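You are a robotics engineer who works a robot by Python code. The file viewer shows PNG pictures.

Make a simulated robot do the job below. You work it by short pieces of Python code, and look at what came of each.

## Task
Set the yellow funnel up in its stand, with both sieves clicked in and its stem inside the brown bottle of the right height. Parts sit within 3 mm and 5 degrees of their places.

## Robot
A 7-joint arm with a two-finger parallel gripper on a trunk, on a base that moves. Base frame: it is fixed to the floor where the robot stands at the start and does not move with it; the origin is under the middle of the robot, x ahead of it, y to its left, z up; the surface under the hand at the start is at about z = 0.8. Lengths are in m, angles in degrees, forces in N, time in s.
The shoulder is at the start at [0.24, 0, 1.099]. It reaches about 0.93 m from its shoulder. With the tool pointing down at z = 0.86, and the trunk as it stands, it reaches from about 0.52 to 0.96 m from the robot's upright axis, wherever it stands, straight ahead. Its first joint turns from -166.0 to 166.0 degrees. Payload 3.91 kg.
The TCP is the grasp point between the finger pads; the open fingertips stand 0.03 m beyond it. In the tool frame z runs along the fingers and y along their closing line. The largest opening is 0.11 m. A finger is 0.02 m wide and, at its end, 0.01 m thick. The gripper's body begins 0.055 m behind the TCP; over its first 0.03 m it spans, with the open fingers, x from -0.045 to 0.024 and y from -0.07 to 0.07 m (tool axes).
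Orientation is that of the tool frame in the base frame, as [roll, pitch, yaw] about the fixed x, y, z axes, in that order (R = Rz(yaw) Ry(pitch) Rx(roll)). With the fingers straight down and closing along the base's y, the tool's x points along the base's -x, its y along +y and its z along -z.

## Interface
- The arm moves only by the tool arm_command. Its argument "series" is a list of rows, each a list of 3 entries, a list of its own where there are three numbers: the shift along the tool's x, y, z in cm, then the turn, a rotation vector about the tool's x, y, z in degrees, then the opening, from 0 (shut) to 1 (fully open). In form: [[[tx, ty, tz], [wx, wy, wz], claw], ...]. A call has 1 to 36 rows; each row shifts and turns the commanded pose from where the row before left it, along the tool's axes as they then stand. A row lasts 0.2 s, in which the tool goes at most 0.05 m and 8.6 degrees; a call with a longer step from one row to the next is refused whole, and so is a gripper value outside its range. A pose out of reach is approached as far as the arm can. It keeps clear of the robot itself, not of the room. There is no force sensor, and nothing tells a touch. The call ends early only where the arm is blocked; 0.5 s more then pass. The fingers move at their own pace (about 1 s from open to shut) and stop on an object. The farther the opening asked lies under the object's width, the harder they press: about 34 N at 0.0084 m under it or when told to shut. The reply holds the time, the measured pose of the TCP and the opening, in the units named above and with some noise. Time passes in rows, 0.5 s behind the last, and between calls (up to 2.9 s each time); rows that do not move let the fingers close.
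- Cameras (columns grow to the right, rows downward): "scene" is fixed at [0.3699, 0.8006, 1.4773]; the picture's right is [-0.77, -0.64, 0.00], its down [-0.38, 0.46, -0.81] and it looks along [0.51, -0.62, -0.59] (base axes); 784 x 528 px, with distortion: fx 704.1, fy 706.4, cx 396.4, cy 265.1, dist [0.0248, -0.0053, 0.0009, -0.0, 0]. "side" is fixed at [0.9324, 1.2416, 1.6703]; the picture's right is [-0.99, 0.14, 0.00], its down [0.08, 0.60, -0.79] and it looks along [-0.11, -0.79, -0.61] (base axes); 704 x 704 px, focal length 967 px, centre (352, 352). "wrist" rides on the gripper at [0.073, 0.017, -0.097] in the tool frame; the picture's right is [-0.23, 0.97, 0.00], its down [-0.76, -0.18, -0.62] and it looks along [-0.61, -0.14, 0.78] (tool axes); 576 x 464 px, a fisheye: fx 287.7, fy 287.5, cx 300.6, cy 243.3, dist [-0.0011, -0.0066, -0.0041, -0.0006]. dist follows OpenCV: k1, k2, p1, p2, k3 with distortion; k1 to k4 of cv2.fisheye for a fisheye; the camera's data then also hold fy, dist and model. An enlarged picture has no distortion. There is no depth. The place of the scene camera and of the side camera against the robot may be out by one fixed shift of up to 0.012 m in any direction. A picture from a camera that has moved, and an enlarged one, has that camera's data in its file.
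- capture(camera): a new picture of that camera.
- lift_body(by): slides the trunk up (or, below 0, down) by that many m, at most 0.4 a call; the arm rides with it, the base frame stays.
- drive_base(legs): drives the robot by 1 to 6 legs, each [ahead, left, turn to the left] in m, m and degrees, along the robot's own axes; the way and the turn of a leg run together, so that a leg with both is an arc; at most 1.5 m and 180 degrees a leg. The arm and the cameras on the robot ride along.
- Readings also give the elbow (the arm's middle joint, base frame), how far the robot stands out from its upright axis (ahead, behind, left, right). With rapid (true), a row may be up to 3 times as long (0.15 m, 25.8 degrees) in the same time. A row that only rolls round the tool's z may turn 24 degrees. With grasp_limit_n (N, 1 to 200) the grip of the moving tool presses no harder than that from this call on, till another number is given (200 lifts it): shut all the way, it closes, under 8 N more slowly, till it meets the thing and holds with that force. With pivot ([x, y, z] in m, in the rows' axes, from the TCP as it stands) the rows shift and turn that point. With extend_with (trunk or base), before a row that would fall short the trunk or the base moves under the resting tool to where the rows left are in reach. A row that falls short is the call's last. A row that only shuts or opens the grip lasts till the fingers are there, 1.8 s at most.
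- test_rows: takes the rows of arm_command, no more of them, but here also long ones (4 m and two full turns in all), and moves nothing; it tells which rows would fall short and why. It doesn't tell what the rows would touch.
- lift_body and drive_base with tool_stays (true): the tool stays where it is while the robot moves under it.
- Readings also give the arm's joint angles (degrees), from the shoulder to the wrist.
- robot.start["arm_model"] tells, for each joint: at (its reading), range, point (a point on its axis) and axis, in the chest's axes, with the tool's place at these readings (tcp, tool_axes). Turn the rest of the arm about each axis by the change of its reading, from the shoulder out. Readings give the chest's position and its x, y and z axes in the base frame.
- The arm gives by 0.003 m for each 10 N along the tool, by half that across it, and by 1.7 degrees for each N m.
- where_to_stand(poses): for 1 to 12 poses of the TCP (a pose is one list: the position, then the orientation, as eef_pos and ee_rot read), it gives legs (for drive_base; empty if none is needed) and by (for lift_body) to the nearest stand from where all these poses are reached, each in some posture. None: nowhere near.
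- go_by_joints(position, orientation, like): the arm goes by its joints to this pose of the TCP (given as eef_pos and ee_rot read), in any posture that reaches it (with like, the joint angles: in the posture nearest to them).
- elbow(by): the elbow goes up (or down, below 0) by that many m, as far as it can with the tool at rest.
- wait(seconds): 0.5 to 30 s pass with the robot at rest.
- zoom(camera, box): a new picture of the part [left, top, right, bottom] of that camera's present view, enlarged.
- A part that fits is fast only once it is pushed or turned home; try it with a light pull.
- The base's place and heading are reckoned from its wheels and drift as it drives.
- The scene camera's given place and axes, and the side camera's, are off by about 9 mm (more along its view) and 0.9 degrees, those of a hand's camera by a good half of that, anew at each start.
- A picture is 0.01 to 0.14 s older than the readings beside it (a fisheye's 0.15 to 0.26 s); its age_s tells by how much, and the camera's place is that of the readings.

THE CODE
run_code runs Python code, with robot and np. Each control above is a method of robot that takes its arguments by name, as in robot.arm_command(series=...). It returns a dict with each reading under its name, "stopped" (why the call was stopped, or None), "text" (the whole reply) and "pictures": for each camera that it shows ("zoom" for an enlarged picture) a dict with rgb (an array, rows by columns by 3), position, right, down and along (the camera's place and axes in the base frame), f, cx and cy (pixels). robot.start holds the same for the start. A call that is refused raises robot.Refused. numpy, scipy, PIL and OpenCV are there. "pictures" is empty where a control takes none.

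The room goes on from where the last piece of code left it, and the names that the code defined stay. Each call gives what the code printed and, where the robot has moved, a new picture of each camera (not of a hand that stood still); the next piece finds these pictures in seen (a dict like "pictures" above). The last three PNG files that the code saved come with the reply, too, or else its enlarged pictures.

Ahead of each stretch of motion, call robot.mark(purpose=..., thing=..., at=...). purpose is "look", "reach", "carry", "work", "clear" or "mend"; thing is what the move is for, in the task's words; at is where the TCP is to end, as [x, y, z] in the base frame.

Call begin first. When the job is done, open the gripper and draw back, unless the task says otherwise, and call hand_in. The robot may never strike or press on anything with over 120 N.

Request:
begin()

```text
The code runs in /workdir/runs/start0.
time_s: 0.0
eef_pos: [0.6289, -0.1517, 1.0758]
ee_rot: [-179.9, 0.1, -180.0]
width: 0.1099
joint angles: [79.4, 100.6, -68.8, 113.4, -71.3, 104.7, -141.6]
elbow: [0.3388, -0.3378, 1.1773]
trunk travel left (down, up): [-0.614, 0.068]
robot x, y, heading: [-0.0033, 0.0021, 0.1]
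stands out: [0.679, 0.34, 0.34, 0.41]
chest position: [0.138, 0.0001, 1.0988]
chest axes: [[1.0, 0.0, 0.0], [0.0, 1.0, 0.0], [0.0, 0.0, 1.0]]
at 0 s; pictures: scene, wrist, side
```

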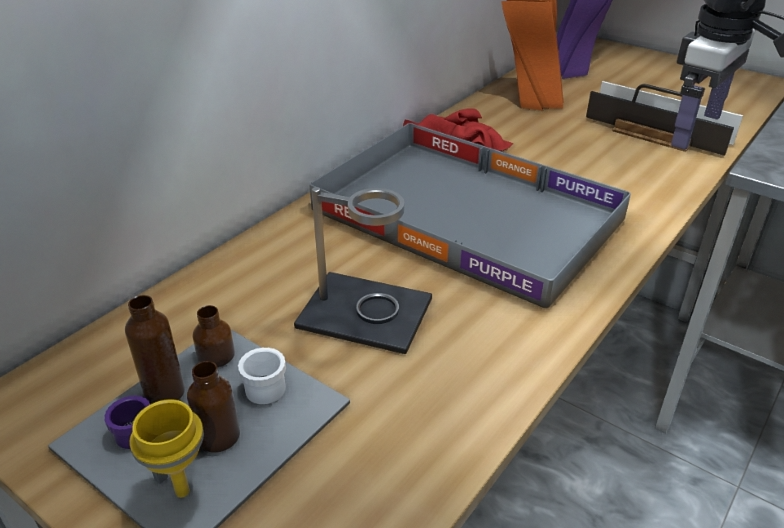

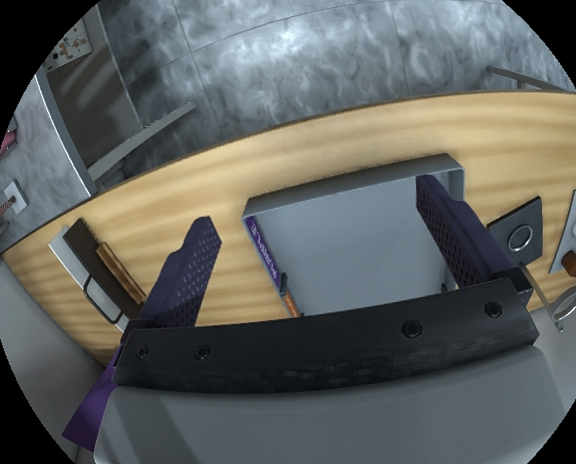

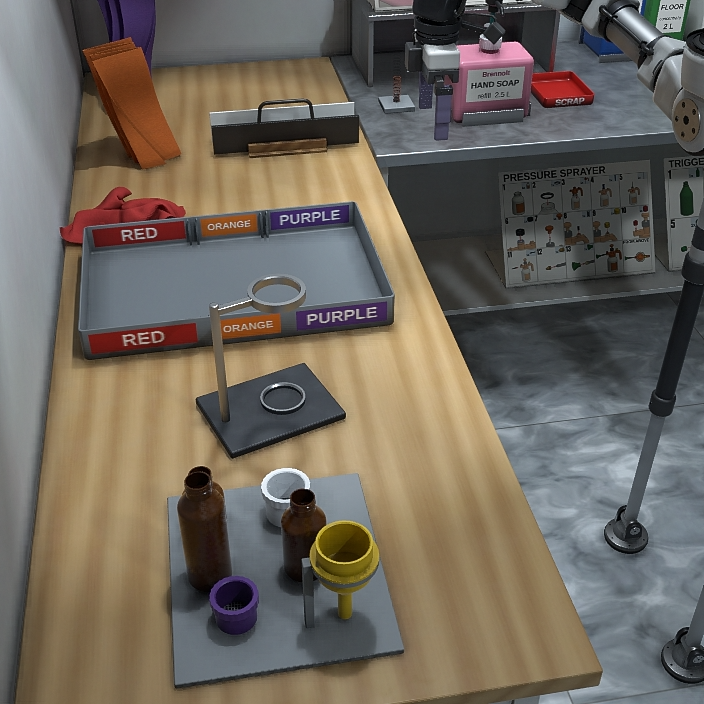

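```python
import json
print({k:v for k,v in robot.start.items() if k not in('pictures','text')})
for c,p in robot.start['pictures'].items():
    print(c,{k:v for k,v in p.items() if k!='rgb'})
from PIL import Image
def save(p,n): Image.fromarray(p['rgb']).save(n)
Z={}
Z['s1']=robot.zoom(camera='scene',box=[80,280,310,510])['pictures']['zoom']
Z['d1']=robot.zoom(camera='side',box=[160,440,400,680])['pictures']['zoom']
Z['d2']=robot.zoom(camera='side',box=[170,255,380,465])['pictures']['zoom']
for k in Z: print(k,Z[k]['rgb'].shape,{a:b for a,b in Z[k].items() if a!='rgb'})
```

```text
{'stopped': None, 'time_s': 0.0, 'eef_pos': [0.6289, -0.1517, 1.0758], 'ee_rot': [-179.9, 0.1, -180.0], 'width': 0.1099, 'joint angles': [79.4, 100.6, -68.8, 113.4, -71.3, 104.7, -141.6], 'elbow': [0.3388, -0.3378, 1.1773], 'trunk travel left (down, up)': [-0.614, 0.068], 'robot x, y, heading': [-0.0033, 0.0021, 0.1], 'stands out': [0.679, 0.34, 0.34, 0.41], 'chest position': [0.138, 0.0001, 1.0988], 'chest axes': [[1.0, 0.0, 0.0], [0.0, 1.0, 0.0], [0.0, 0.0, 1.0]], 'arm_model': {'at': [79.44, 100.63, -68.78, 113.41, -71.26, 104.7, -141.6], 'range': [[-164.0, 164.0], [-66.0, 124.0], [-147.0, 147.0], [2.0, 147.0], [-164.0, 164.0], [-115.0, 115.0], [-172.0, 172.0]], 'point': [[0.1, 0.0, 0.1], [0.1, 0.0, 0.0], [0.1195, -0.1043, 0.0199], [0.1968, -0.3395, 0.079], [0.3026, -0.2982, 0.1191], [0.4882, -0.1511, 0.1811], [0.4882, -0.1511, 0.1111]], 'axis': [[0.0, 0.0, -1.0], [-0.9831, -0.1833, 0.0], [0.1802, -0.9662, 0.1845], [-0.3874, 0.1028, 0.9162], [0.7582, 0.6009, 0.2532], [-0.6212, 0.7837, 0.0002], [-0.0006, -0.0003, -1.0]], 'slides': [False, False, False, False, False, False, False], 'tcp': [0.4881, -0.1512, -0.0239], 'tool_axes': [[-1.0, 0.0, 0.0006], [0.0, 1.0, -0.0003], [-0.0006, -0.0003, -1.0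]]}}
scene {'position': array([0.3699, 0.8006, 1.4773]), 'right': array([-0.7724, -0.6351,  0.    ]), 'down': array([-0.3768,  0.4582, -0.805 ]), 'along': array([ 0.5113, -0.6218, -0.5933]), 'f': 704.1, 'cx': 396.4, 'cy': 265.1, 'fy': 706.4, 'dist': array([ 0.0248, -0.0053,  0.0009, -0.    ,  0.    ]), 'model': 'radial', 'age_s': 0.044}
wrist {'position': array([ 0.5551, -0.1323,  1.1729]), 'right': array([ 2.273e-01,  9.738e-01, -1.000e-04]), 'down': array([ 0.7618, -0.1777,  0.623 ]), 'along': array([ 0.6066, -0.1417, -0.7823]), 'f': 287.7, 'cx': 300.6, 'cy': 243.3, 'fy': 287.5, 'dist': array([-0.0011, -0.0066, -0.0041, -0.0006]), 'model': 'fisheye', 'age_s': 0.19}
side {'position': array([0.9324, 1.2416, 1.6703]), 'right': array([-0.9906,  0.137 ,  0.    ]), 'down': array([ 0.0832,  0.6014, -0.7946]), 'along': array([-0.1088, -0.7871, -0.6071]), 'f': 967.1, 'cx': 352.0, 'cy': 352.0, 'age_s': 0.044}
s1 (527, 784, 3) {'position': array([0.3699, 0.8006, 1.4773]), 'right': array([-0.7724, -0.6351,  0.    ]), 'down': array([-0.3768,  0.4582, -0.805 ]), 'along': array([ 0.5113, -0.6218, -0.5933]), 'f': 1624.4, 'cx': 854.3, 'cy': -33.8, 'age_s': 0.044}
d1 (704, 704, 3) {'position': array([0.9324, 1.2416, 1.6703]), 'right': array([-0.9906,  0.137 ,  0.    ]), 'down': array([ 0.0832,  0.6014, -0.7946]), 'along': array([-0.1088, -0.7871, -0.6071]), 'f': 2836.9, 'cx': 563.2, 'cy': -258.1, 'age_s': 0.044}
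d2 (704, 704, 3) {'position': array([0.9324, 1.2416, 1.6703]), 'right': array([-0.9906,  0.137 ,  0.    ]), 'down': array([ 0.0832,  0.6014, -0.7946]), 'along': array([-0.1088, -0.7871, -0.6071]), 'f': 3242.1, 'cx': 610.1, 'cy': 325.2, 'age_s': 0.044}
at 0 s; pictures: 002_zoom.png, 003_zoom.png, 004_zoom.png
```

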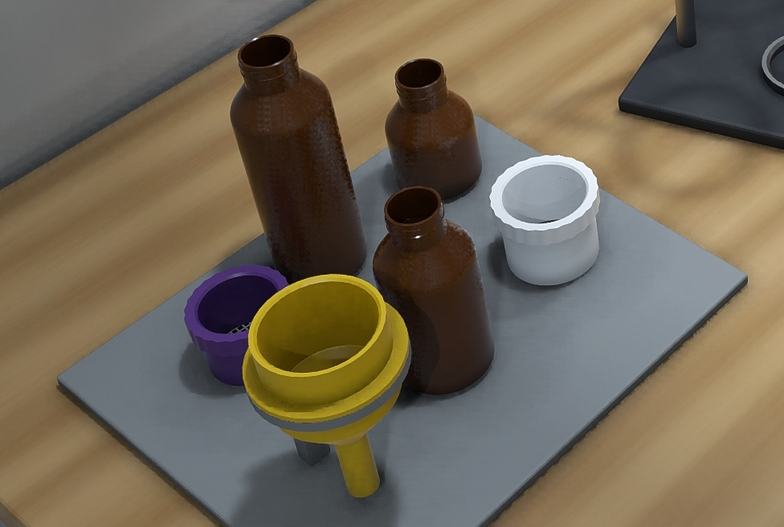

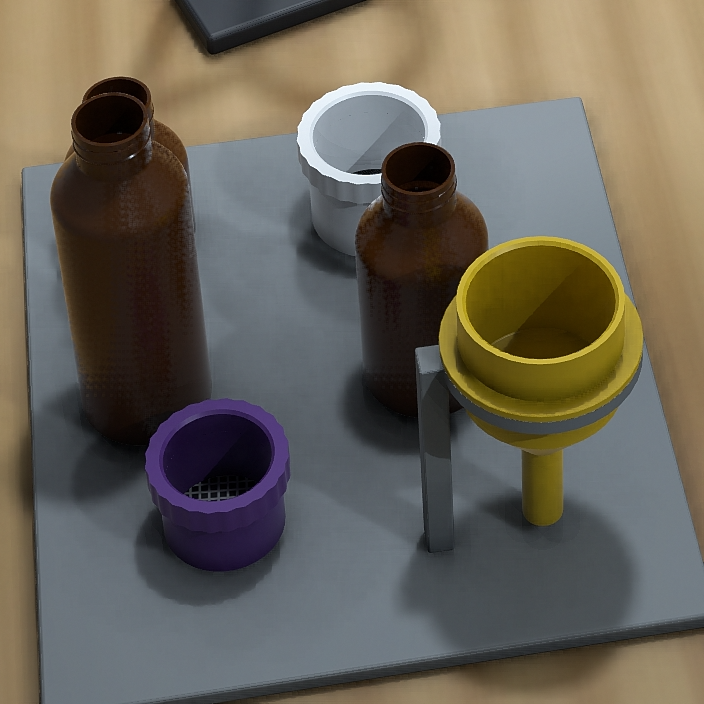

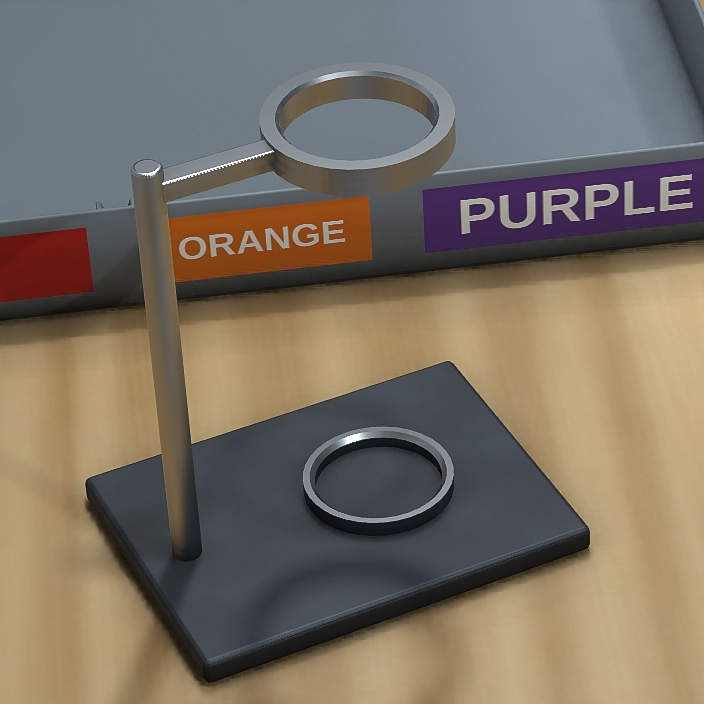

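```python
def zm(cam,box,name):
    p=robot.zoom(camera=cam,box=box)['pictures']['zoom']; Z[name]=p; return p
zm('side',[295,505,405,635],'d_fun')
zm('side',[190,555,280,645],'d_pur')
zm('side',[240,452,330,542],'d_wh')
for k in ['d_fun','d_pur','d_wh']: print(k,Z[k]['rgb'].shape,{a:b for a,b in Z[k].items() if a in('f','cx','cy')})
```

```text
d_fun (704, 704, 3) {'f': 5237.3, 'cx': 362.8, 'cy': -828.6}
d_pur (704, 704, 3) {'f': 7565.0, 'cx': 1267.2, 'cy': -1587.9}
d_wh (704, 704, 3) {'f': 7565.0, 'cx': 876.1, 'cy': -782.2}
at 0 s; pictures: 005_zoom.png, 006_zoom.png, 007_zoom.png
```

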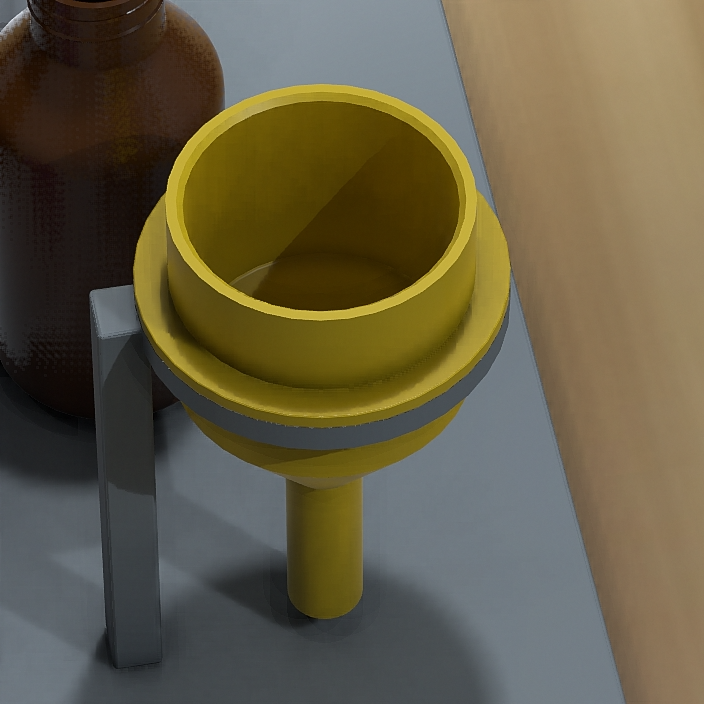

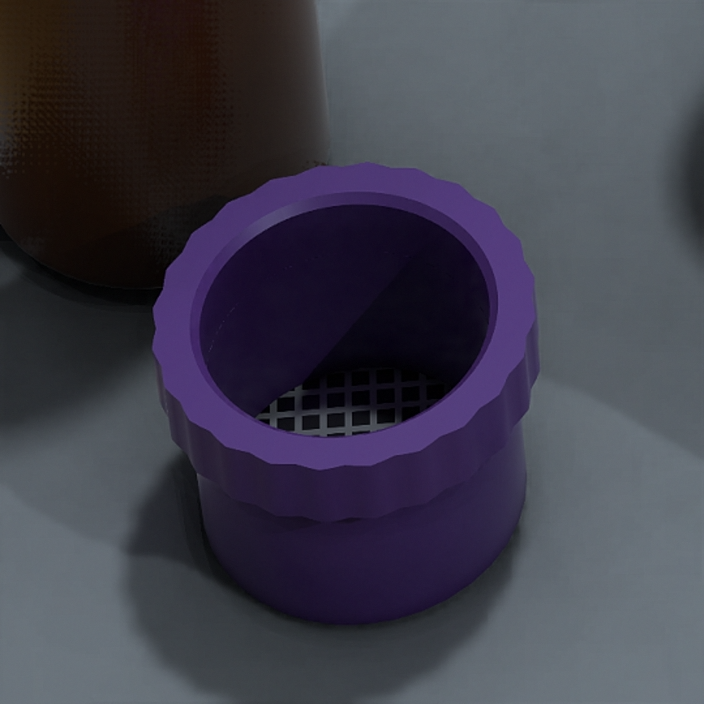

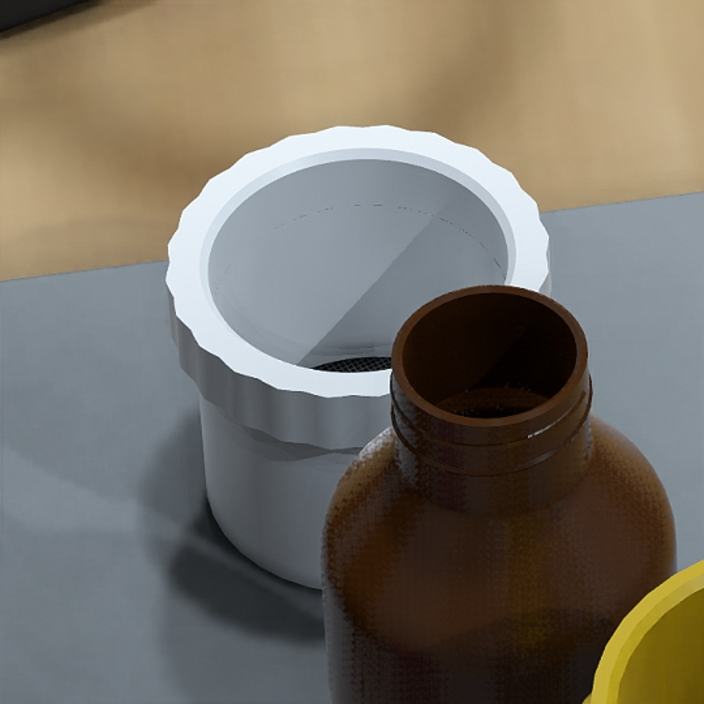

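```python
zm('scene',[85,385,255,505],'s_fun')
zm('scene',[170,295,350,415],'s_wh')
zm('scene',[240,175,500,355],'s_st')
for k in ['s_fun','s_wh','s_st']: print(k,Z[k]['rgb'].shape,{a:b for a,b in Z[k].items() if a in('f','cx','cy')})
```

```text
s_fun (527, 784, 3) {'f': 3110.5, 'cx': 1386.9, 'cy': -524.6}
s_wh (527, 784, 3) {'f': 3075.4, 'cx': 986.2, 'cy': -127.0}
s_st (527, 784, 3) {'f': 2068.9, 'cx': 469.3, 'cy': 263.7}
at 0 s; pictures: 008_zoom.png, 009_zoom.png, 010_zoom.png
```

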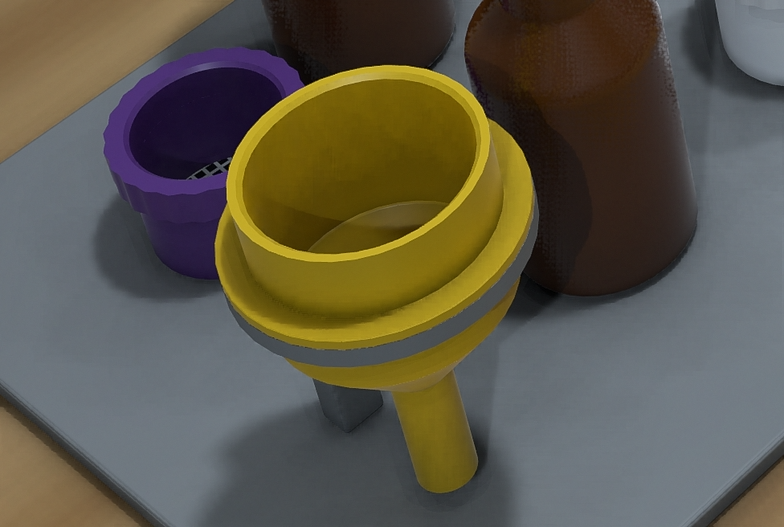

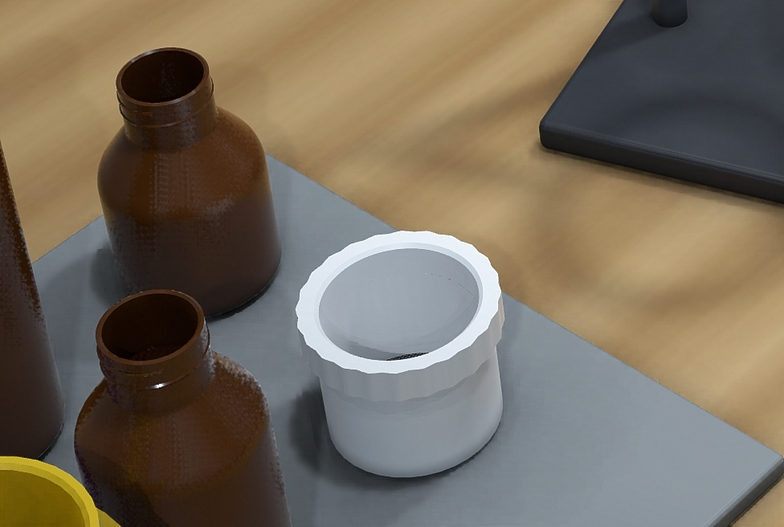

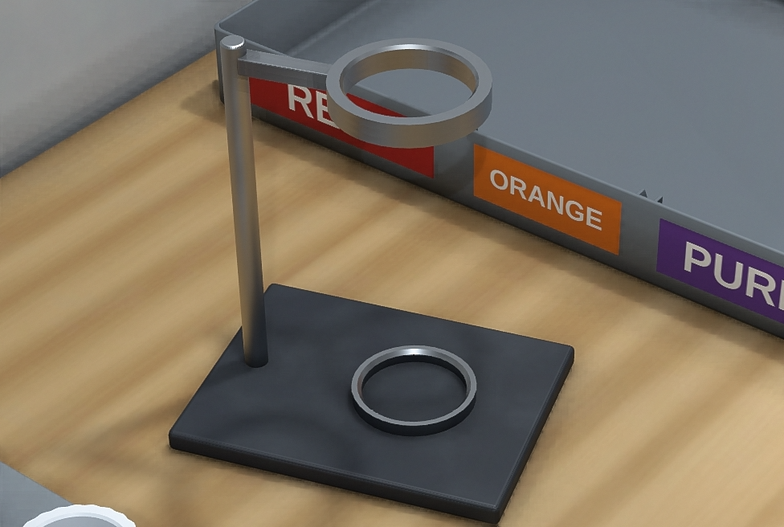

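```python
import cv2
from scipy.optimize import least_squares
from scipy.spatial.transform import Rotation as Rot
def ray(p,u,v):
    if p.get('model')=='fisheye':
        K=np.array([[p['f'],0,p['cx']],[0,p['fy'],p['cy']],[0,0,1.]])
        x,y=cv2.fisheye.undistortPoints(np.array([[[u,v]]],float),K,np.array(p['dist'],float))[0,0]
    elif p.get('model')=='radial':
        K=np.array([[p['f'],0,p['cx']],[0,p['fy'],p['cy']],[0,0,1.]])
        x,y=cv2.undistortPoints(np.array([[[u,v]]],float),K,np.array(p['dist'],float))[0,0]
    else:
        x,y=(u-p['cx'])/p['f'],(v-p['cy'])/p.get('fy',p['f'])
    d=x*np.array(p['right'])+y*np.array(p['down'])+np.array(p['along'])
    return np.array(p['position']),d/np.linalg.norm(d)
def proj(p,X):
    X=np.atleast_2d(X)-np.array(p['position'])
    c=np.stack([X@p['right'],X@p['down'],X@p['along']],1)
    K=np.array([[p['f'],0,p['cx']],[0,p.get('fy',p['f']),p['cy']],[0,0,1.]])
    if p.get('model')=='fisheye':
        return cv2.fisheye.projectPoints(c[None],np.zeros(3),np.zeros(3),K,np.array(p['dist'],float))[0][0]
    if p.get('model')=='radial':
        return cv2.projectPoints(c,np.zeros(3),np.zeros(3),K,np.array(p['dist'],float))[0][:,0]
    return np.stack([c[:,0]/c[:,2]*K[0,0]+K[0,2],c[:,1]/c[:,2]*K[1,1]+K[1,2]],1)
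def tri(*obs):
    A=np.zeros((3,3));b=np.zeros(3);rs=[]
    for p,u,v in obs:
        o,d=ray(p,u,v);M=np.eye(3)-np.outer(d,d);A+=M;b+=M@o;rs.append((o,M))
    X=np.linalg.solve(A,b)
    return X,[round(float(np.linalg.norm(M@(X-o)))*1000,1) for o,M in rs]
def onz(p,u,v,z):
    o,d=ray(p,u,v);return o+d*(z-o[2])/d[2]
np.set_printoptions(precision=4,suppress=True,linewidth=150)
S0=robot.start['pictures']
T={
'fun_top':((Z['s_fun'],359,163),(Z['d_fun'],321,202)),
'pur_top':((Z['s_fun'],207,121),(Z['d_pur'],346,314)),
'wh_top':((Z['s_wh'],400,301),(Z['d_wh'],359,260)),
'b_mid':((Z['s_wh'],152,327),(Z['d_wh'],489,356)),
'b_tall':((Z['s1'],266,52),(Z['d1'],109,118)),
'b_short':((Z['s_wh'],163,76),(Z['d1'],117,98)),
'ring_top':((Z['s_st'],409,82),(Z['d2'],357,116)),
'seat':((Z['s_st'],414,386),(Z['d2'],378,475)),
'post_top':((Z['s_st'],233,42),(Z['d2'],147,167)),
'st_c1':((Z['s_st'],170,433),(Z['d2'],209,666)),
'st_c2':((Z['s_st'],499,508),(Z['d2'],589,532)),
'st_c3':((Z['s_st'],573,347),(Z['d2'],449,362)),
'st_c4':((Z['s_st'],272,284),(Z['d2'],87,481)),
'mat1':((Z['s1'],747,278),(Z['d1'],581,97)),
'mat2':((Z['s1'],478,116),(Z['d1'],23,169)),
'mat3':((S0['scene'],50,446),(S0['side'],174.5,684)),
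'stem':((Z['s_fun'],448,470),(Z['d_fun'],326,592)),
}
for k,o in T.items(): print(k,*tri(*o))
```

```text
fun_top [0.8517 0.5844 0.9285] [5.1, 5.1]
pur_top [0.9678 0.5684 0.846 ] [5.4, 5.4]
wh_top [0.9002 0.4211 0.8543] [5.9, 5.9]
b_mid [0.8867 0.5067 0.9188] [5.4, 5.4]
b_tall [0.9948 0.5053 0.9576] [4.9, 4.9]
b_short [0.9978 0.4215 0.8867] [5.3, 5.3]
ring_top [0.888  0.2146 0.9945] [5.5, 5.5]
seat [0.8885 0.2151 0.8189] [6.2, 6.2]
post_top [0.9672 0.2444 0.999 ] [5.5, 5.5]
st_c1 [0.9622 0.3111 0.8116] [6.6, 6.6]
st_c2 [0.8065 0.2505 0.81  ] [7.2, 7.2]
st_c3 [0.8515 0.1341 0.8116] [6.6, 6.6]
st_c4 [1.0074 0.1929 0.8115] [6.7, 6.7]
mat1 [0.8056 0.3653 0.8065] [5.3, 5.3]
mat2 [1.0462 0.3562 0.785 ] [3.7, 3.7]
mat3 [1.0345 0.64   0.8042] [4.7, 4.7]
stem [0.8518 0.5848 0.8143] [5.6, 5.6]
at 0 s; pictures: none, as the robot has not moved
```

```python
zm('scene',[640,60,784,157],'s_g0')
zm('side',[385,50,485,150],'d_g0')
for n,uv in [('foot1',(627,533)),('foot2',(688,660))]: print(n,onz(S0['side'],*uv,0.01))
for uv in [(601,676),(500,437),(400,218),(332,60),(15,700),(80,75)]: print('edge',onz(S0['side'],*uv,0.8))
for uv in [(456,525),(600,335),(730,165)]: print('edge s',onz(S0['scene'],*uv,0.8))
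for uv in [(553,305),(312,222),(627,215)]: print('tray',onz(S0['scene'],*uv,0.8))
r=robot.zoom(camera='side',box=[452,0,704,252]);Z['d_arm']=r['pictures']['zoom']
```

```text
foot1 [ 0.1088 -0.1546  0.01  ]
foot2 [0.1092 0.1839 0.01  ]
edge [0.5976 0.6932 0.8   ]
edge [0.607  0.3246 0.8   ]
edge [ 0.6356 -0.2707  0.8   ]
edge [ 0.6635 -1.0611  0.8   ]
edge [1.1919 0.6389 0.8   ]
edge [ 1.2672 -1.0468  0.8   ]
edge s [0.6049 0.4136 0.8   ]
edge s [0.6229 0.0356 0.8   ]
edge s [ 0.653  -0.5913  0.8   ]
tray [0.7077 0.019  0.8   ]
tray [1.1501 0.0866 0.8   ]
tray [ 0.7307 -0.2877  0.8   ]
at 0 s; pictures: 011_zoom.png, 012_zoom.png, 013_zoom.png
```

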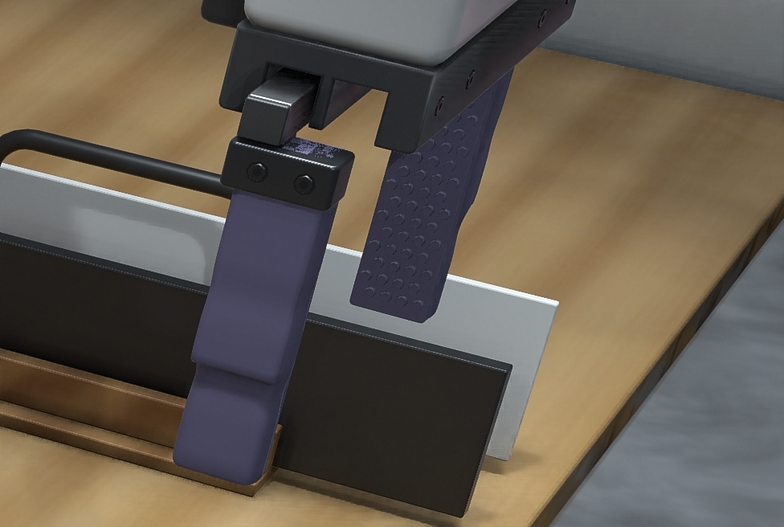

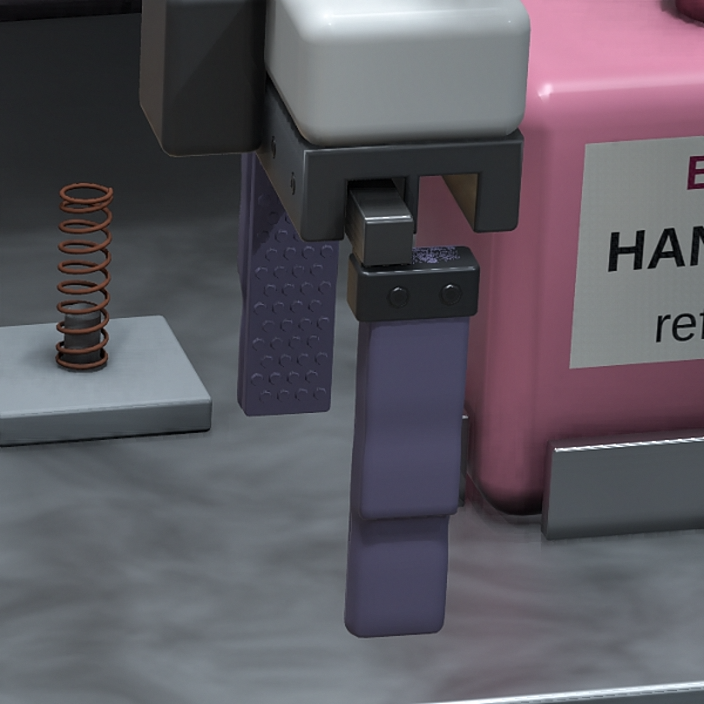

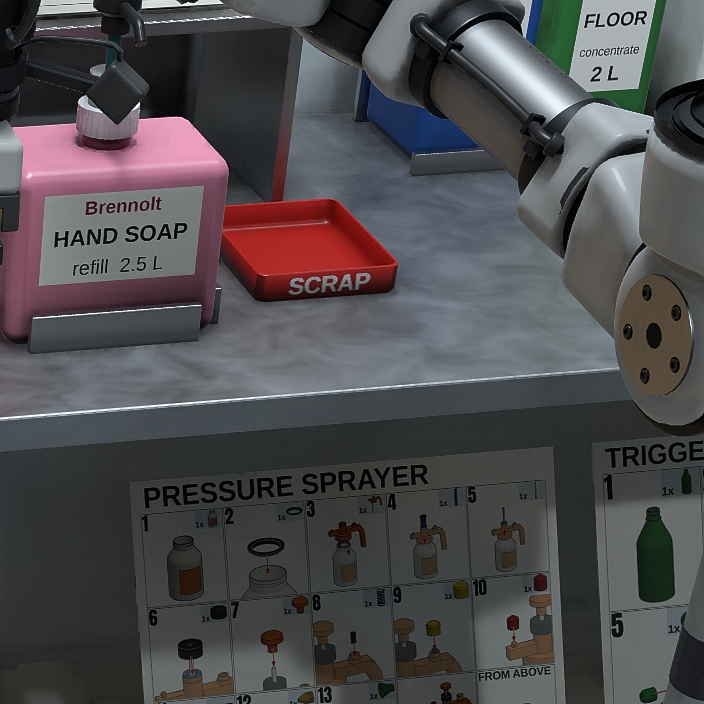

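```python
zm('side',[404,400,704,700],'d_feet');zm('side',[454,180,704,430],'d_feet2')
print(proj(S0['side'],[[0,0,0],[0.34,0,0],[0.24,0,1.099],[0.138,0,1.099],[0.34,0,0.2]]))
print(proj(S0['wrist'],[[0.109,0.18,0],[0.109,-0.15,0],[0.34,0,0],[0.6,0.69,0],[0.6,0.69,0.8],[0.65,0.65,0.4]]))
zm('wrist',[340,20,576,210],'w0')
```

```text
[[700.224  584.4215]
 [548.0456 601.9114]
 [708.4463 109.8845]
 [774.9187 105.9708]
 [560.3515 538.1442]]
[[354.9706 -58.3296]
 [268.4548 -46.0094]
 [322.3411  -5.8472]
 [489.1527  47.5476]
 [637.4509 100.4205]
 [543.7593  73.2625]]
at 0 s; pictures: 014_zoom.png, 015_zoom.png, 016_zoom.png
```

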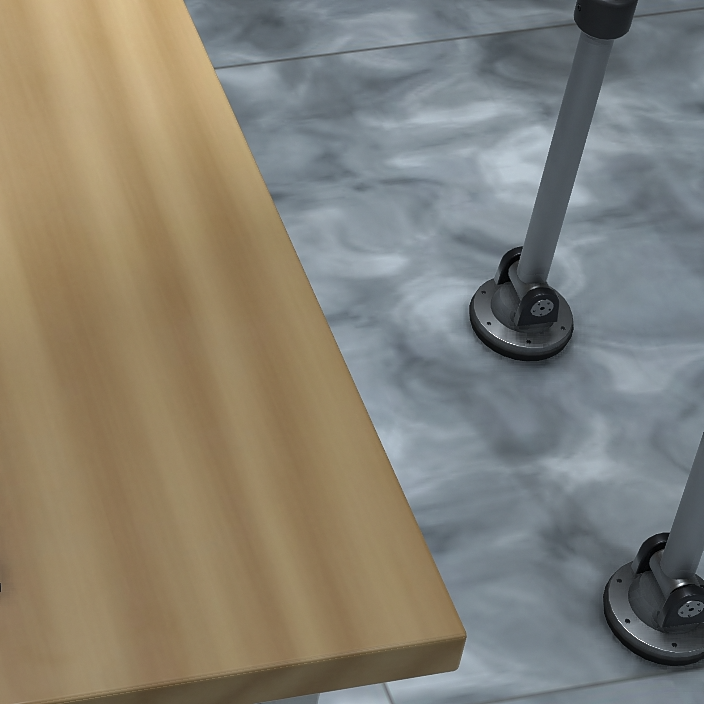

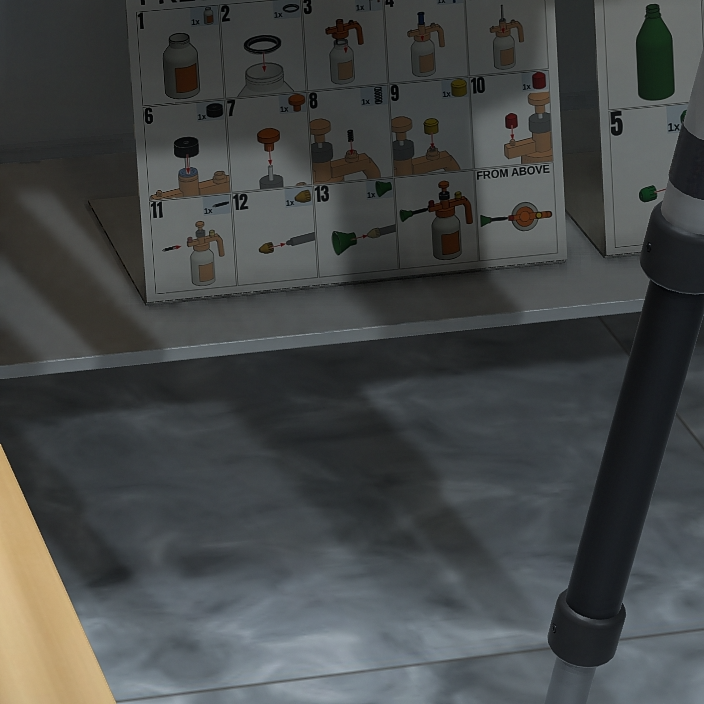

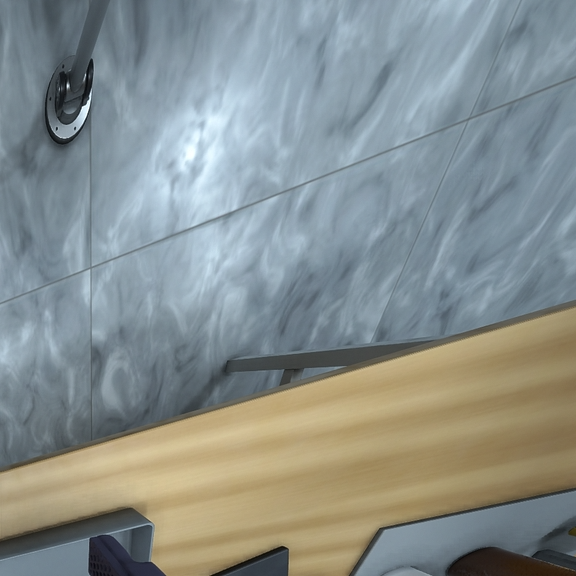

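```python
from scipy.ndimage import map_coordinates, gaussian_filter
CAM0={c:{k:np.array(S0[c][k],float) for k in('position','right','down','along')} for c in('scene','side')}
def which(p):
    for c in CAM0:
        if np.allclose(p['position'],CAM0[c]['position'],atol=1e-3): return c
    return 'wrist'
CORR={'scene':np.zeros(6),'side':np.zeros(6)}
def cor(p,corr=None):
    corr=corr or CORR
    c=which(p)
    if c=='wrist': return p
    q=dict(p);x=corr[c];R=Rot.from_rotvec(x[3:]).as_matrix()
    q['position']=np.array(p['position'])+x[:3]
    for k in('right','down','along'): q[k]=R@np.array(p[k])
    return q
def circ(c,r,th,ax=None):
    P=np.stack([r*np.cos(th),r*np.sin(th),0*th],1)
    if ax is not None: P=Rot.from_rotvec([ax[0],ax[1],0]).apply(P)
    return P+np.array(c)
def ellipse_pts(img,e,arcs=((0,360),),win=5,n=120,sg=0.8):
    # e=(cx,cy,a,b,ang): refine the edge points near this image ellipse
    g=gaussian_filter(img.astype(float),(sg,sg,0))
    out=[]
    for t in np.linspace(0,360,n,endpoint=False):
        if not any((a<=t<=b) or (a<=t-360<=b) for a,b in arcs): continue
        th=np.radians(t);A=np.radians(e[4]);Rm=np.array([[np.cos(A),-np.sin(A)],[np.sin(A),np.cos(A)]])
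        p=np.array(e[:2])+Rm@np.array([e[2]*np.cos(th),e[3]*np.sin(th)])
        nn=Rm@np.array([np.cos(th)/e[2],np.sin(th)/e[3]]);nn/=np.linalg.norm(nn)
        s=np.arange(-win,win+.01,.25);Q=p+s[:,None]*nn
        v=np.stack([map_coordinates(g[...,k],[Q[:,1],Q[:,0]],order=1,mode='nearest') for k in range(3)],1)
        d=np.linalg.norm(v[4:]-v[:-4],axis=1);i=d.argmax()
        if 0<i<len(d)-1 and d[i]>4: out.append(Q[i+2])
    return np.array(out)
def edge_pts(p,c,r,ax=None,win=5,n=120,mask=None,sg=0.8,thr=4):
    p=cor(p);g=gaussian_filter(p['rgb'].astype(float),(sg,sg,0));H,W=g.shape[:2]
    th=np.linspace(0,2*np.pi,n,endpoint=False)
    U=proj(p,circ(c,r,th,ax));U2=proj(p,circ(c,r,th+1e-3,ax));out=[]
    for u,u2 in zip(U,U2):
        if not(win+1<u[0]<W-win-2 and win+1<u[1]<H-win-2): continue
        if mask is not None and not mask(u): continue
        t=u2-u;nn=np.array([t[1],-t[0]])/np.linalg.norm(t)
        s=np.arange(-win,win+.01,.25);Q=u+s[:,None]*nn
        v=np.stack([map_coordinates(g[...,k],[Q[:,1],Q[:,0]],order=1,mode='nearest') for k in range(3)],1)
        d=np.linalg.norm(v[4:]-v[:-4],axis=1);i=d.argmax()
        if 0<i<len(d)-1 and d[i]>thr: out.append(Q[i+2])
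    return np.array(out)
def rays(p,U):
    U=np.atleast_2d(U).astype(float)
    K=np.array([[p['f'],0,p['cx']],[0,p.get('fy',p['f']),p['cy']],[0,0,1.]])
    if p.get('model')=='fisheye': xy=cv2.fisheye.undistortPoints(U[None],K,np.array(p['dist'],float))[0]
    elif p.get('model')=='radial': xy=cv2.undistortPoints(U[:,None],K,np.array(p['dist'],float))[:,0]
    else: xy=(U-K[:2,2])/[K[0,0],K[1,1]]
    return xy[:,:1]*np.array(p['right'])+xy[:,1:]*np.array(p['down'])+np.array(p['along'])
def circ_res(p,U,c,r,ax=None):
    D=rays(p,U);o=np.array(p['position']);n=np.array([0,0,1.])
    if ax is not None: n=Rot.from_rotvec([ax[0],ax[1],0]).apply(n)
    X=o+D*(((np.array(c)-o)@n)/(D@n))[:,None]
    return np.linalg.norm(X-np.array(c),axis=1)-r
def overlay(p,circles=(),pts=(),name=None,raw=False):
    q=p if raw else cor(p);im=np.ascontiguousarray(p['rgb'].copy())
    for cc in circles:
        U=proj(q,circ(cc[0],cc[1],np.linspace(0,2*np.pi,90),cc[2] if len(cc)>2 else None))
        for u in U[:-1]:
            cv2.circle(im,(int(round(u[0]*16)),int(round(u[1]*16))),14,(255,0,0),-1,cv2.LINE_AA,4)
    for u in pts: cv2.circle(im,(int(round(u[0]*16)),int(round(u[1]*16))),16,(0,255,0),-1,cv2.LINE_AA,4)
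    if name: Image.fromarray(im).save(name)
    return im
def pose(r):
    return np.array(r['eef_pos'],float),Rot.from_euler('xyz',r['ee_rot'],degrees=True).as_matrix()
P0,R0=pose(robot.start)
PT={k:v for k,v in T.items() if k not in('mat2','stem')}
PT['scr1']=((Z['s_g0'],257,172),(Z['d_g0'],398,294));PT['scr2']=((Z['s_g0'],304,185),(Z['d_g0'],451,292))
KN=[(P0+R0@[-0.01,-0.055,0.03],[(Z['s_g0'],349,306),(Z['d_g0'],245,416)]),(P0+R0@[0.01,-0.055,0.03],[(Z['s_g0'],428,323),(Z['d_g0'],331,413)]),
    (P0+R0@[-0.01,0.065,0.03],[(Z['s_g0'],171,470),(Z['d_g0'],345,638)]),(P0+R0@[0.01,0.065,0.03],[(Z['s_g0'],255,488),(Z['d_g0'],444,633)])]
def f(x):
    C={'scene':x[:6],'side':x[6:12]};res=[];X={}
    for k,o in PT.items():
        oo=[(cor(p,C),u,v) for p,u,v in o];X[k]=tri(*oo)[0]
        for p,u,v in oo: res+=list((proj(p,X[k])[0]-[u,v])/p['f']/0.0005)
    for W,o in KN:
        for p,u,v in o: p=cor(p,C);res+=list((proj(p,W)[0]-[u,v])/p['f']/0.0012)
    zs=np.array([X['st_c%d'%i][2] for i in(1,2,3,4)]);res+=list((zs-zs.mean())/0.001)
    res+=list((X['seat']-X['ring_top'])[:2]/0.0005)
    res+=[(X['mat1'][2]-X['mat3'][2])/0.001]
    res+=list(x[:3]/0.008)+list(x[6:9]/0.008)+list(x[3:6]/0.01)+list(x[9:12]/0.01)
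    f.X=X
    return np.array(res)
s=least_squares(f,np.zeros(12),loss='soft_l1');print(s.x,np.abs(s.fun).round(1))
CORR={'scene':s.x[:6].copy(),'side':s.x[6:12].copy()};f(s.x)
for k,v in f.X.items(): print(k,v)
print([R0.T@(f.X[k]-P0) for k in('scr1','scr2')])
```

```text
[ 0.0113  0.0039  0.003   0.0015  0.0046  0.0007  0.0002 -0.0019 -0.0008 -0.0061 -0.002   0.0097] [0.  0.1 0.2 0.1 0.  0.3 0.3 0.2 0.  0.3 0.2 0.2 0.1 0.5 0.3 0.3 0.1 0.1 0.1 0.1 0.1 0.3 0.1 0.3 0.  0.2 0.1 0.2 0.1 0.5 0.  0.4 0.  0.  0.1 0.  0.2
 0.8 0.4 0.6 0.4 1.6 0.5 1.1 0.  0.  0.1 0.1 0.1 0.5 0.2 0.3 0.4 2.2 0.5 1.5 0.4 0.8 0.1 0.6 0.  0.2 0.1 0.1 0.  0.2 0.1 0.1 0.5 0.4 0.1 0.1 0.2 0.5
 0.1 0.3 0.3 0.9 0.4 0.2 0.6 0.5 0.5 0.2 1.4 0.7 0.6 0.1 0.2 0.  0.5 1.4 0.5 0.4 0.  0.2 0.1 0.1 0.5 0.1 0.6 0.2 1. ]
fun_top [0.8588 0.5875 0.936 ]
pur_top [0.9741 0.5715 0.8534]
wh_top [0.9085 0.4238 0.8605]
b_mid [0.8943 0.5099 0.9255]
b_tall [1.0018 0.5089 0.9636]
b_short [1.0056 0.4246 0.8924]
ring_top [0.899  0.2157 0.9981]
seat [0.8991 0.2158 0.8228]
post_top [0.9775 0.2464 1.0028]
st_c1 [0.9714 0.3131 0.8165]
st_c2 [0.817  0.2511 0.8143]
st_c3 [0.863  0.1331 0.8144]
st_c4 [1.018  0.1936 0.8149]
mat1 [0.815  0.3673 0.8125]
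mat3 [1.0394 0.6429 0.8121]
scr1 [ 0.6344 -0.0774  1.1261]
scr2 [ 0.6233 -0.0773  1.126 ]
[array([-0.0056,  0.0742, -0.0504]), array([ 0.0055,  0.0743, -0.0503])]
at 0 s; pictures: none, as the robot has not moved
```

```python
X=dict(f.X)
def fitcirc(ps,c,r,wins=(6,3,2),masks=None,fixz=False,fixr=False,tilt=False,ax0=(0,0)):
    c=np.array(c,float);ax=np.array(ax0,float)
    for w in wins:
        Us=[edge_pts(p,c,r,ax,win=w,mask=(masks[i] if masks else None)) for i,p in enumerate(ps)]
        def g(x):
            cc=[x[0],x[1],c[2] if fixz else x[2]];rr=r if fixr else x[3]
            return np.concatenate([circ_res(cor(p),U,cc,rr,x[4:6] if tilt else ax) for p,U in zip(ps,Us) if len(U)])*1000
        s=least_squares(g,[*c,r,*ax],loss='cauchy',f_scale=0.15,x_scale=[1e-3]*4+[1e-2]*2)
        c=np.array([s.x[0],s.x[1],c[2] if fixz else s.x[2]]);r=r if fixr else s.x[3]
        if tilt: ax=s.x[4:6]
    return dict(c=c,r=r,ax=ax,U=Us,med=float(np.median(np.abs(s.fun))),n=len(s.fun))
def rad_at(p,u,v,c):
    # distance of a silhouette ray from the vertical axis through c, and the height there
    o,d=ray(cor(p),u,v);t=((np.array(c)[:2]-o[:2])@d[:2])/(d[:2]@d[:2]);Q=o+t*d
    return round(float(np.linalg.norm(Q[:2]-np.array(c)[:2])),4),round(float(Q[2]),4)
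def z_front(p,u,v,c,r,near=True):
    o,d=ray(cor(p),u,v);a=d[:2]@d[:2];e=o[:2]-np.array(c)[:2];b=2*e@d[:2];cc=e@e-r*r
    t=(-b+(-1 if near else 1)*np.sqrt(b*b-4*a*cc))/(2*a);return round(float(o[2]+t*d[2]),4)
F=X['fun_top'];p=Z['d_fun']
print('funnel rim out',rad_at(p,166,205,F),rad_at(p,477,205,F),'in',rad_at(p,183,205,F),rad_at(p,459,205,F),'chamf',rad_at(p,175,205,F),rad_at(p,466,205,F))
print('flange',rad_at(p,134,280,F),rad_at(p,510,275,F),'stem',rad_at(p,287,560,F),rad_at(p,363,560,F))
print('flange top/bottom z',z_front(p,322,416,F,0.036),z_front(p,322,427,F,0.036),'ring bottom',z_front(p,322,449,F,0.036),'collar bottom',z_front(p,322,389,F,0.0295),'body bottom',z_front(p,322,477,F,0.0295),'stem tip',z_front(p,325,619,F,0.0077),'stem top',z_front(p,324,489,F,0.0077))
print('inner floor edge',z_front(p,322,255,F,0.0262,False))
W=X['wh_top'];p=Z['d_wh']
print('white out',rad_at(p,166,262,W),rad_at(p,551,262,W),'in',rad_at(p,208,265,W),rad_at(p,509,265,W),'chamf',rad_at(p,201,262,W),rad_at(p,516,262,W),'body',rad_at(p,203,450,W))
p=Z['s_wh'];print('white body',rad_at(p,324,400,W),rad_at(p,502,390,W),'flange bottom',z_front(p,402,401,W,0.0295),'bottom',z_front(p,412,478,W,0.0255))
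U=X['pur_top'];p=Z['d_pur']
print('purple out',rad_at(p,152,320,U),rad_at(p,540,310,U),'in',rad_at(p,199,325,U),rad_at(p,491,315,U),'body',rad_at(p,199,490,U),rad_at(p,526,470,U),'flange bottom',z_front(p,350,520,U,0.026),'bottom',z_front(p,365,624,U,0.0225))
B=X['b_mid'];p=Z['d_wh']
print('bottle neck',rad_at(p,391,360,B),rad_at(p,589,355,B),'in',rad_at(p,402,360,B),rad_at(p,577,355,B),'body',rad_at(p,323,560,B),rad_at(p,677,530,B))
p=Z['s_fun'];print('body',rad_at(p,690,170,B),'bottom',z_front(p,600,295,B,0.0245))
p=Z['d2'];G=X['ring_top']
print('ring',rad_at(p,260,120,G),rad_at(p,455,116,G),'in',rad_at(p,279,122,G),rad_at(p,436,120,G),'bottom',z_front(p,360,194,G,0.037))
G=X['seat'];print('seat',rad_at(p,303,478,G),rad_at(p,454,472,G),'in',rad_at(p,314,482,G),rad_at(p,443,478,G),'bottom',z_front(p,380,535,G,0.031))
```

```text
funnel rim out (0.0285, 0.937) (0.0288, 0.9359) in (0.0254, 0.9367) (0.0255, 0.9357) chamf (0.0269, 0.9369) (0.0268, 0.9358)
flange (0.035, 0.9173) (0.0351, 0.9173) stem (0.0074, 0.8328) (0.0075, 0.8324)
flange top/bottom z 0.9192 0.9162 ring bottom 0.91 collar bottom 0.9188 body bottom 0.8941 stem tip 0.8242 stem top 0.8636
inner floor edge 0.8915
white out (0.0287, 0.8638) (0.0288, 0.8581) in (0.0225, 0.8622) (0.0225, 0.8577) chamf (0.0235, 0.863) (0.0235, 0.8583) body (0.0255, 0.8231)
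white body (0.0255, 0.8282) (0.0251, 0.819) flange bottom 0.8507 bottom 0.8152
purple out (0.0255, 0.8592) (0.0259, 0.8491) in (0.0194, 0.8562) (0.0193, 0.8491) body (0.0224, 0.8223) (0.0219, 0.8157) flange bottom 0.8432 bottom 0.8163
bottle neck (0.0133, 0.9258) (0.0137, 0.9246) in (0.0118, 0.9256) (0.012, 0.9247) body (0.0243, 0.888) (0.025, 0.89)
body (0.0239, 0.8295) bottom 0.8171
ring (0.0363, 0.9997) (0.0367, 0.9968) in (0.0293, 0.9981) (0.0295, 0.9951) bottom 0.9882
seat (0.0306, 0.8248) (0.031, 0.823) in (0.0262, 0.8221) (0.0264, 0.82) bottom 0.8175
at 0 s; pictures: none, as the robot has not moved
```

```python
AM=robot.start['arm_model'];AP=np.array(AM['point']);AA=np.array(AM['axis']);AA/=np.linalg.norm(AA,axis=1)[:,None];Q0=np.array(AM['at']);RG=np.array(AM['range'])
def fk(q):
    R=np.eye(3);t=np.zeros(3);pts=[]
    for i in range(7):
        pts.append(R@AP[i]+t)
        Ri=Rot.from_rotvec(AA[i]*np.radians(q[i]-Q0[i])).as_matrix()
        t=t+R@(AP[i]-Ri@AP[i]);R=R@Ri
    return R@np.array(AM['tcp'])+t,R@np.array(AM['tool_axes']).T,np.array(pts)
def ori(xaz,tilt=0):
    # tool x has azimuth xaz; tilt leans the fingers away from the camera side
    return Rot.from_euler('z',xaz-180,degrees=True).as_matrix()@Rot.from_euler('y',-tilt,degrees=True).as_matrix()@np.diag([-1.,1,-1])
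def ik(P,R,q,chest):
    q=np.array(q,float);q1=q.copy()
    def g(x):
        p,r,_=fk(x);return np.concatenate([(p+chest-P)*1000,Rot.from_matrix(r.T@R).as_rotvec()*300,(x-q1)*0.01])
    s=least_squares(g,np.clip(q,RG[:,0]+.01,RG[:,1]-.01),bounds=(RG[:,0],RG[:,1]));return s.x,np.abs(s.fun[:6]).max()
def interp(Pa,Ra,Pb,Rb,s): return Pa+(Pb-Pa)*s,Ra@Rot.from_rotvec(Rot.from_matrix(Ra.T@Rb).as_rotvec()*s).as_matrix()
print(ori(180,60)[:,2],ori(210,60)[:,2])
def sim(bx,by,h=25,h2=10):
    chest=np.array([0.138+bx,by,1.0988]);q=Q0.copy();Pa,Ra=P0+[bx,by,0],R0
    seq=[('pre',[0.825,0.475,0.92],ori(180+h,60)),('bot',[0.885,0.505,0.878],ori(180+h,60)),('up',[0.88,0.5,0.95],ori(180+h,60)),('mid',[0.8,0.25,0.9],ori(180+h2,60)),('seat',[0.89,0.215,0.882],ori(180+h2,60)),('back',[0.8,0.22,0.93],ori(180+h2,60)),
     ('funup',[0.859,0.5875,1.02],ori(120)),('fun',[0.859,0.5875,0.953],ori(120)),('ringup',[0.899,0.216,1.15],ori(120)),('ring',[0.899,0.216,1.035],ori(120)),('wh',[0.9085,0.424,0.882],ori(120)),('ring',[0.899,0.216,1.05],ori(120)),('pur',[0.974,0.5715,0.875],ori(114))]
    for n,P,R in seq:
        P=np.array(P);e=0
        for s_ in np.linspace(0,1,7)[1:]:
            q,e1=ik(*interp(Pa,Ra,P,R,s_),q,chest);e=max(e,e1)
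        Pa,Ra=P,R;print(n,q.round(0),round(e,1),'elbow',(fk(q)[2][3]+chest).round(2))
sim(0.12,0.35)
zm('side',[375,0,535,160],'d_g1');zm('scene',[620,0,784,110],'s_g1')
```

```text
[ 0.866  0.    -0.5  ] [ 0.75   0.433 -0.5  ]
pre [  64.   68.  -97.  139. -157.   63. -124.] 0.0 elbow [0.54 0.07 0.96]
bot [  55.   65.  -98.  125. -161.   58. -124.] 0.0 elbow [0.57 0.1  0.94]
up [  54.   72.  -89.  129. -151.   63. -124.] 0.0 elbow [0.59 0.09 0.99]
mid [ 100.   74. -104.  140. -150.   45. -132.] 0.0 elbow [0.33 0.   0.99]
seat [  88.   76. -101.  122. -145.   37. -135.] 0.0 elbow [0.4 0.  1. ]
back [ 102.   81. -100.  139. -141.   41. -134.] 0.0 elbow [ 0.32 -0.    1.04]
funup [ 17.  90. -72.  88. -90. 108. -49.] 0.0 elbow [0.71 0.28 1.11]
fun [ 19.  85. -76.  90. -95. 104. -49.] 0.0 elbow [0.71 0.27 1.08]
ringup [ 52. 104. -67.  75. -81. 115. -92.] 0.0 elbow [0.6 0.1 1.2]
ring [ 56.  94. -73.  86. -87. 107. -89.] 0.0 elbow [0.59 0.07 1.13]
wh [ 38.  83. -85.  91. -97.  95. -67.] 0.0 elbow [0.66 0.16 1.06]
ring [ 56.  95. -72.  85. -87. 108. -90.] 0.0 elbow [0.59 0.07 1.14]
pur [ 11.  85. -84.  61. -97.  92. -64.] 0.0 elbow [0.72 0.32 1.07]
at 0 s; pictures: 017_zoom.png, 018_zoom.png
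```

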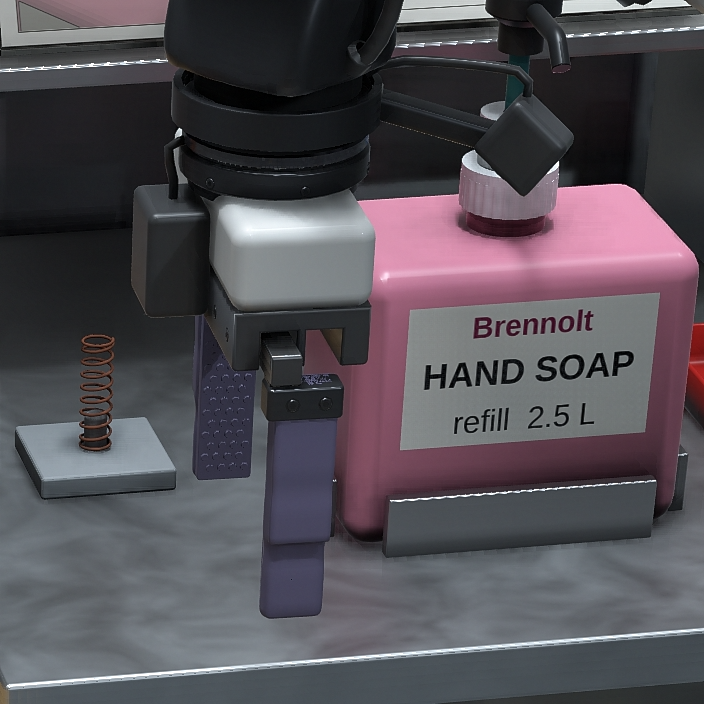

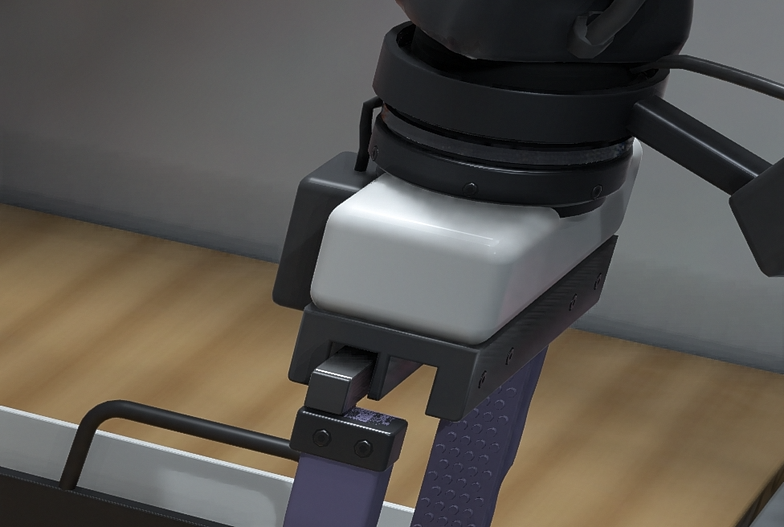

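```python
def tl(a,b): 
    Xw,e=tri((cor(Z['s_g1']),*a),(cor(Z['d_g1']),*b));return R0.T@(Xw-P0),e
print('box bottom',tl((274,301),(146,316)),'box top',tl((303,179),(145,203)))
print('rail',tl((289,381),(234,369)),tl((461,420),(367,363)),tl((303,311),(235,315)))
print('finger step',[R0.T@(tri((cor(Z['s_g0']),*a),(cor(Z['d_g0']),*b))[0]-P0) for a,b in [((192,357),(358,512)),((276,379),(455,508)),((174,462),(346,630))]])
for uv in [(523,197),(573,142),(528,96),(476,152)]:
    o,d=ray(cor(Z['d_g1']),*uv);o=R0.T@(o-P0);d=R0.T@d;print('cam',o+d*(0.022-o[1])/d[1])
for uv in [(312,187),(551,283),(553,305)]: print('tray rim',onz(cor(S0['scene']),*uv,0.85))
print(tri((cor(S0['scene']),551,283),(cor(S0['side']),393,299)),tri((cor(S0['scene']),311,187),(cor(S0['side']),81,330)))
def eul(R): return list(Rot.from_matrix(R).as_euler('xyz',degrees=True))
ps=[[0.885,0.505,0.878]+eul(ori(205,60)),[0.89,0.215,0.882]+eul(ori(190,60)),[0.859,0.5875,0.953]+eul(ori(120)),[0.899,0.216,1.15]+eul(ori(120)),[0.974,0.5715,0.875]+eul(ori(114))]
print(robot.where_to_stand(poses=[[float(a) for a in p] for p in ps])['text'])
sim(0.07,0.38)
```

```text
box bottom (array([-0.0445,  0.0152, -0.0601]), [0.3, 0.3]) box top (array([-0.0455,  0.0118, -0.0952]), [2.0, 2.0])
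rail (array([-0.0223,  0.0577, -0.0565]), [0.3, 0.3]) (array([ 0.0227,  0.0567, -0.0566]), [0.5, 0.5]) (array([-0.0231,  0.0585, -0.0755]), [0.0, 0.0])
finger step [array([-0.0105,  0.0701, -0.001 ]), array([ 0.01  ,  0.0709, -0.0016]), array([-0.0102,  0.0635,  0.029 ])]
cam [ 0.0808  0.022  -0.097 ]
cam [ 0.0962  0.022  -0.1148]
cam [ 0.0794  0.022  -0.1307]
cam [ 0.0634  0.022  -0.1129]
tray rim [1.1794 0.0664 0.85  ]
tray rim [0.7188 0.0392 0.85  ]
tray rim [0.6919 0.0812 0.85  ]
(array([0.7183, 0.0402, 0.8509]), [0.1, 0.1]) (array([1.1777, 0.0694, 0.8546]), [2.4, 2.4])
legs: [[0.225, 0.3, 0.0]]
by: 0.0
pre [  65.   67.  -93.  131. -151.   57. -132.] 0.0 elbow [0.48 0.09 0.96]
bot [  55.   64.  -94.  117. -155.   52. -133.] 0.0 elbow [0.52 0.13 0.94]
up [  55.   71.  -87.  121. -146.   57. -132.] 0.0 elbow [0.53 0.12 0.98]
mid [  95.   71.  -98.  130. -142.   43. -142.] 0.0 elbow [0.31 0.04 0.98]
seat [  83.   74.  -96.  111. -136.   35. -146.] 0.0 elbow [0.38 0.04 0.99]
back [  97.   77.  -95.  129. -134.   40. -144.] 0.0 elbow [0.3  0.03 1.02]
funup [ 17.  90. -71.  79. -94. 109. -59.] 0.0 elbow [0.66 0.31 1.11]
fun [ 19.  85. -75.  81. -98. 104. -59.] 0.0 elbow [0.66 0.3  1.07]
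ringup [  45.  105.  -69.   58.  -88.  115. -104.] 0.0 elbow [0.58 0.16 1.2 ]
ring [ 50.  94. -73.  70. -92. 107. -99.] 0.0 elbow [0.56 0.13 1.14]
wh [ 35.  82. -82.  78. -99.  96. -77.] 0.0 elbow [0.62 0.21 1.05]
ring [  49.   95.  -72.   69.  -91.  108. -100.] 0.0 elbow [0.57 0.13 1.14]
pur [   6.   85.  -82.   44. -100.   92.  -76.] 0.0 elbow [0.67 0.38 1.07]
at 0 s; pictures: scene, wrist, side
```

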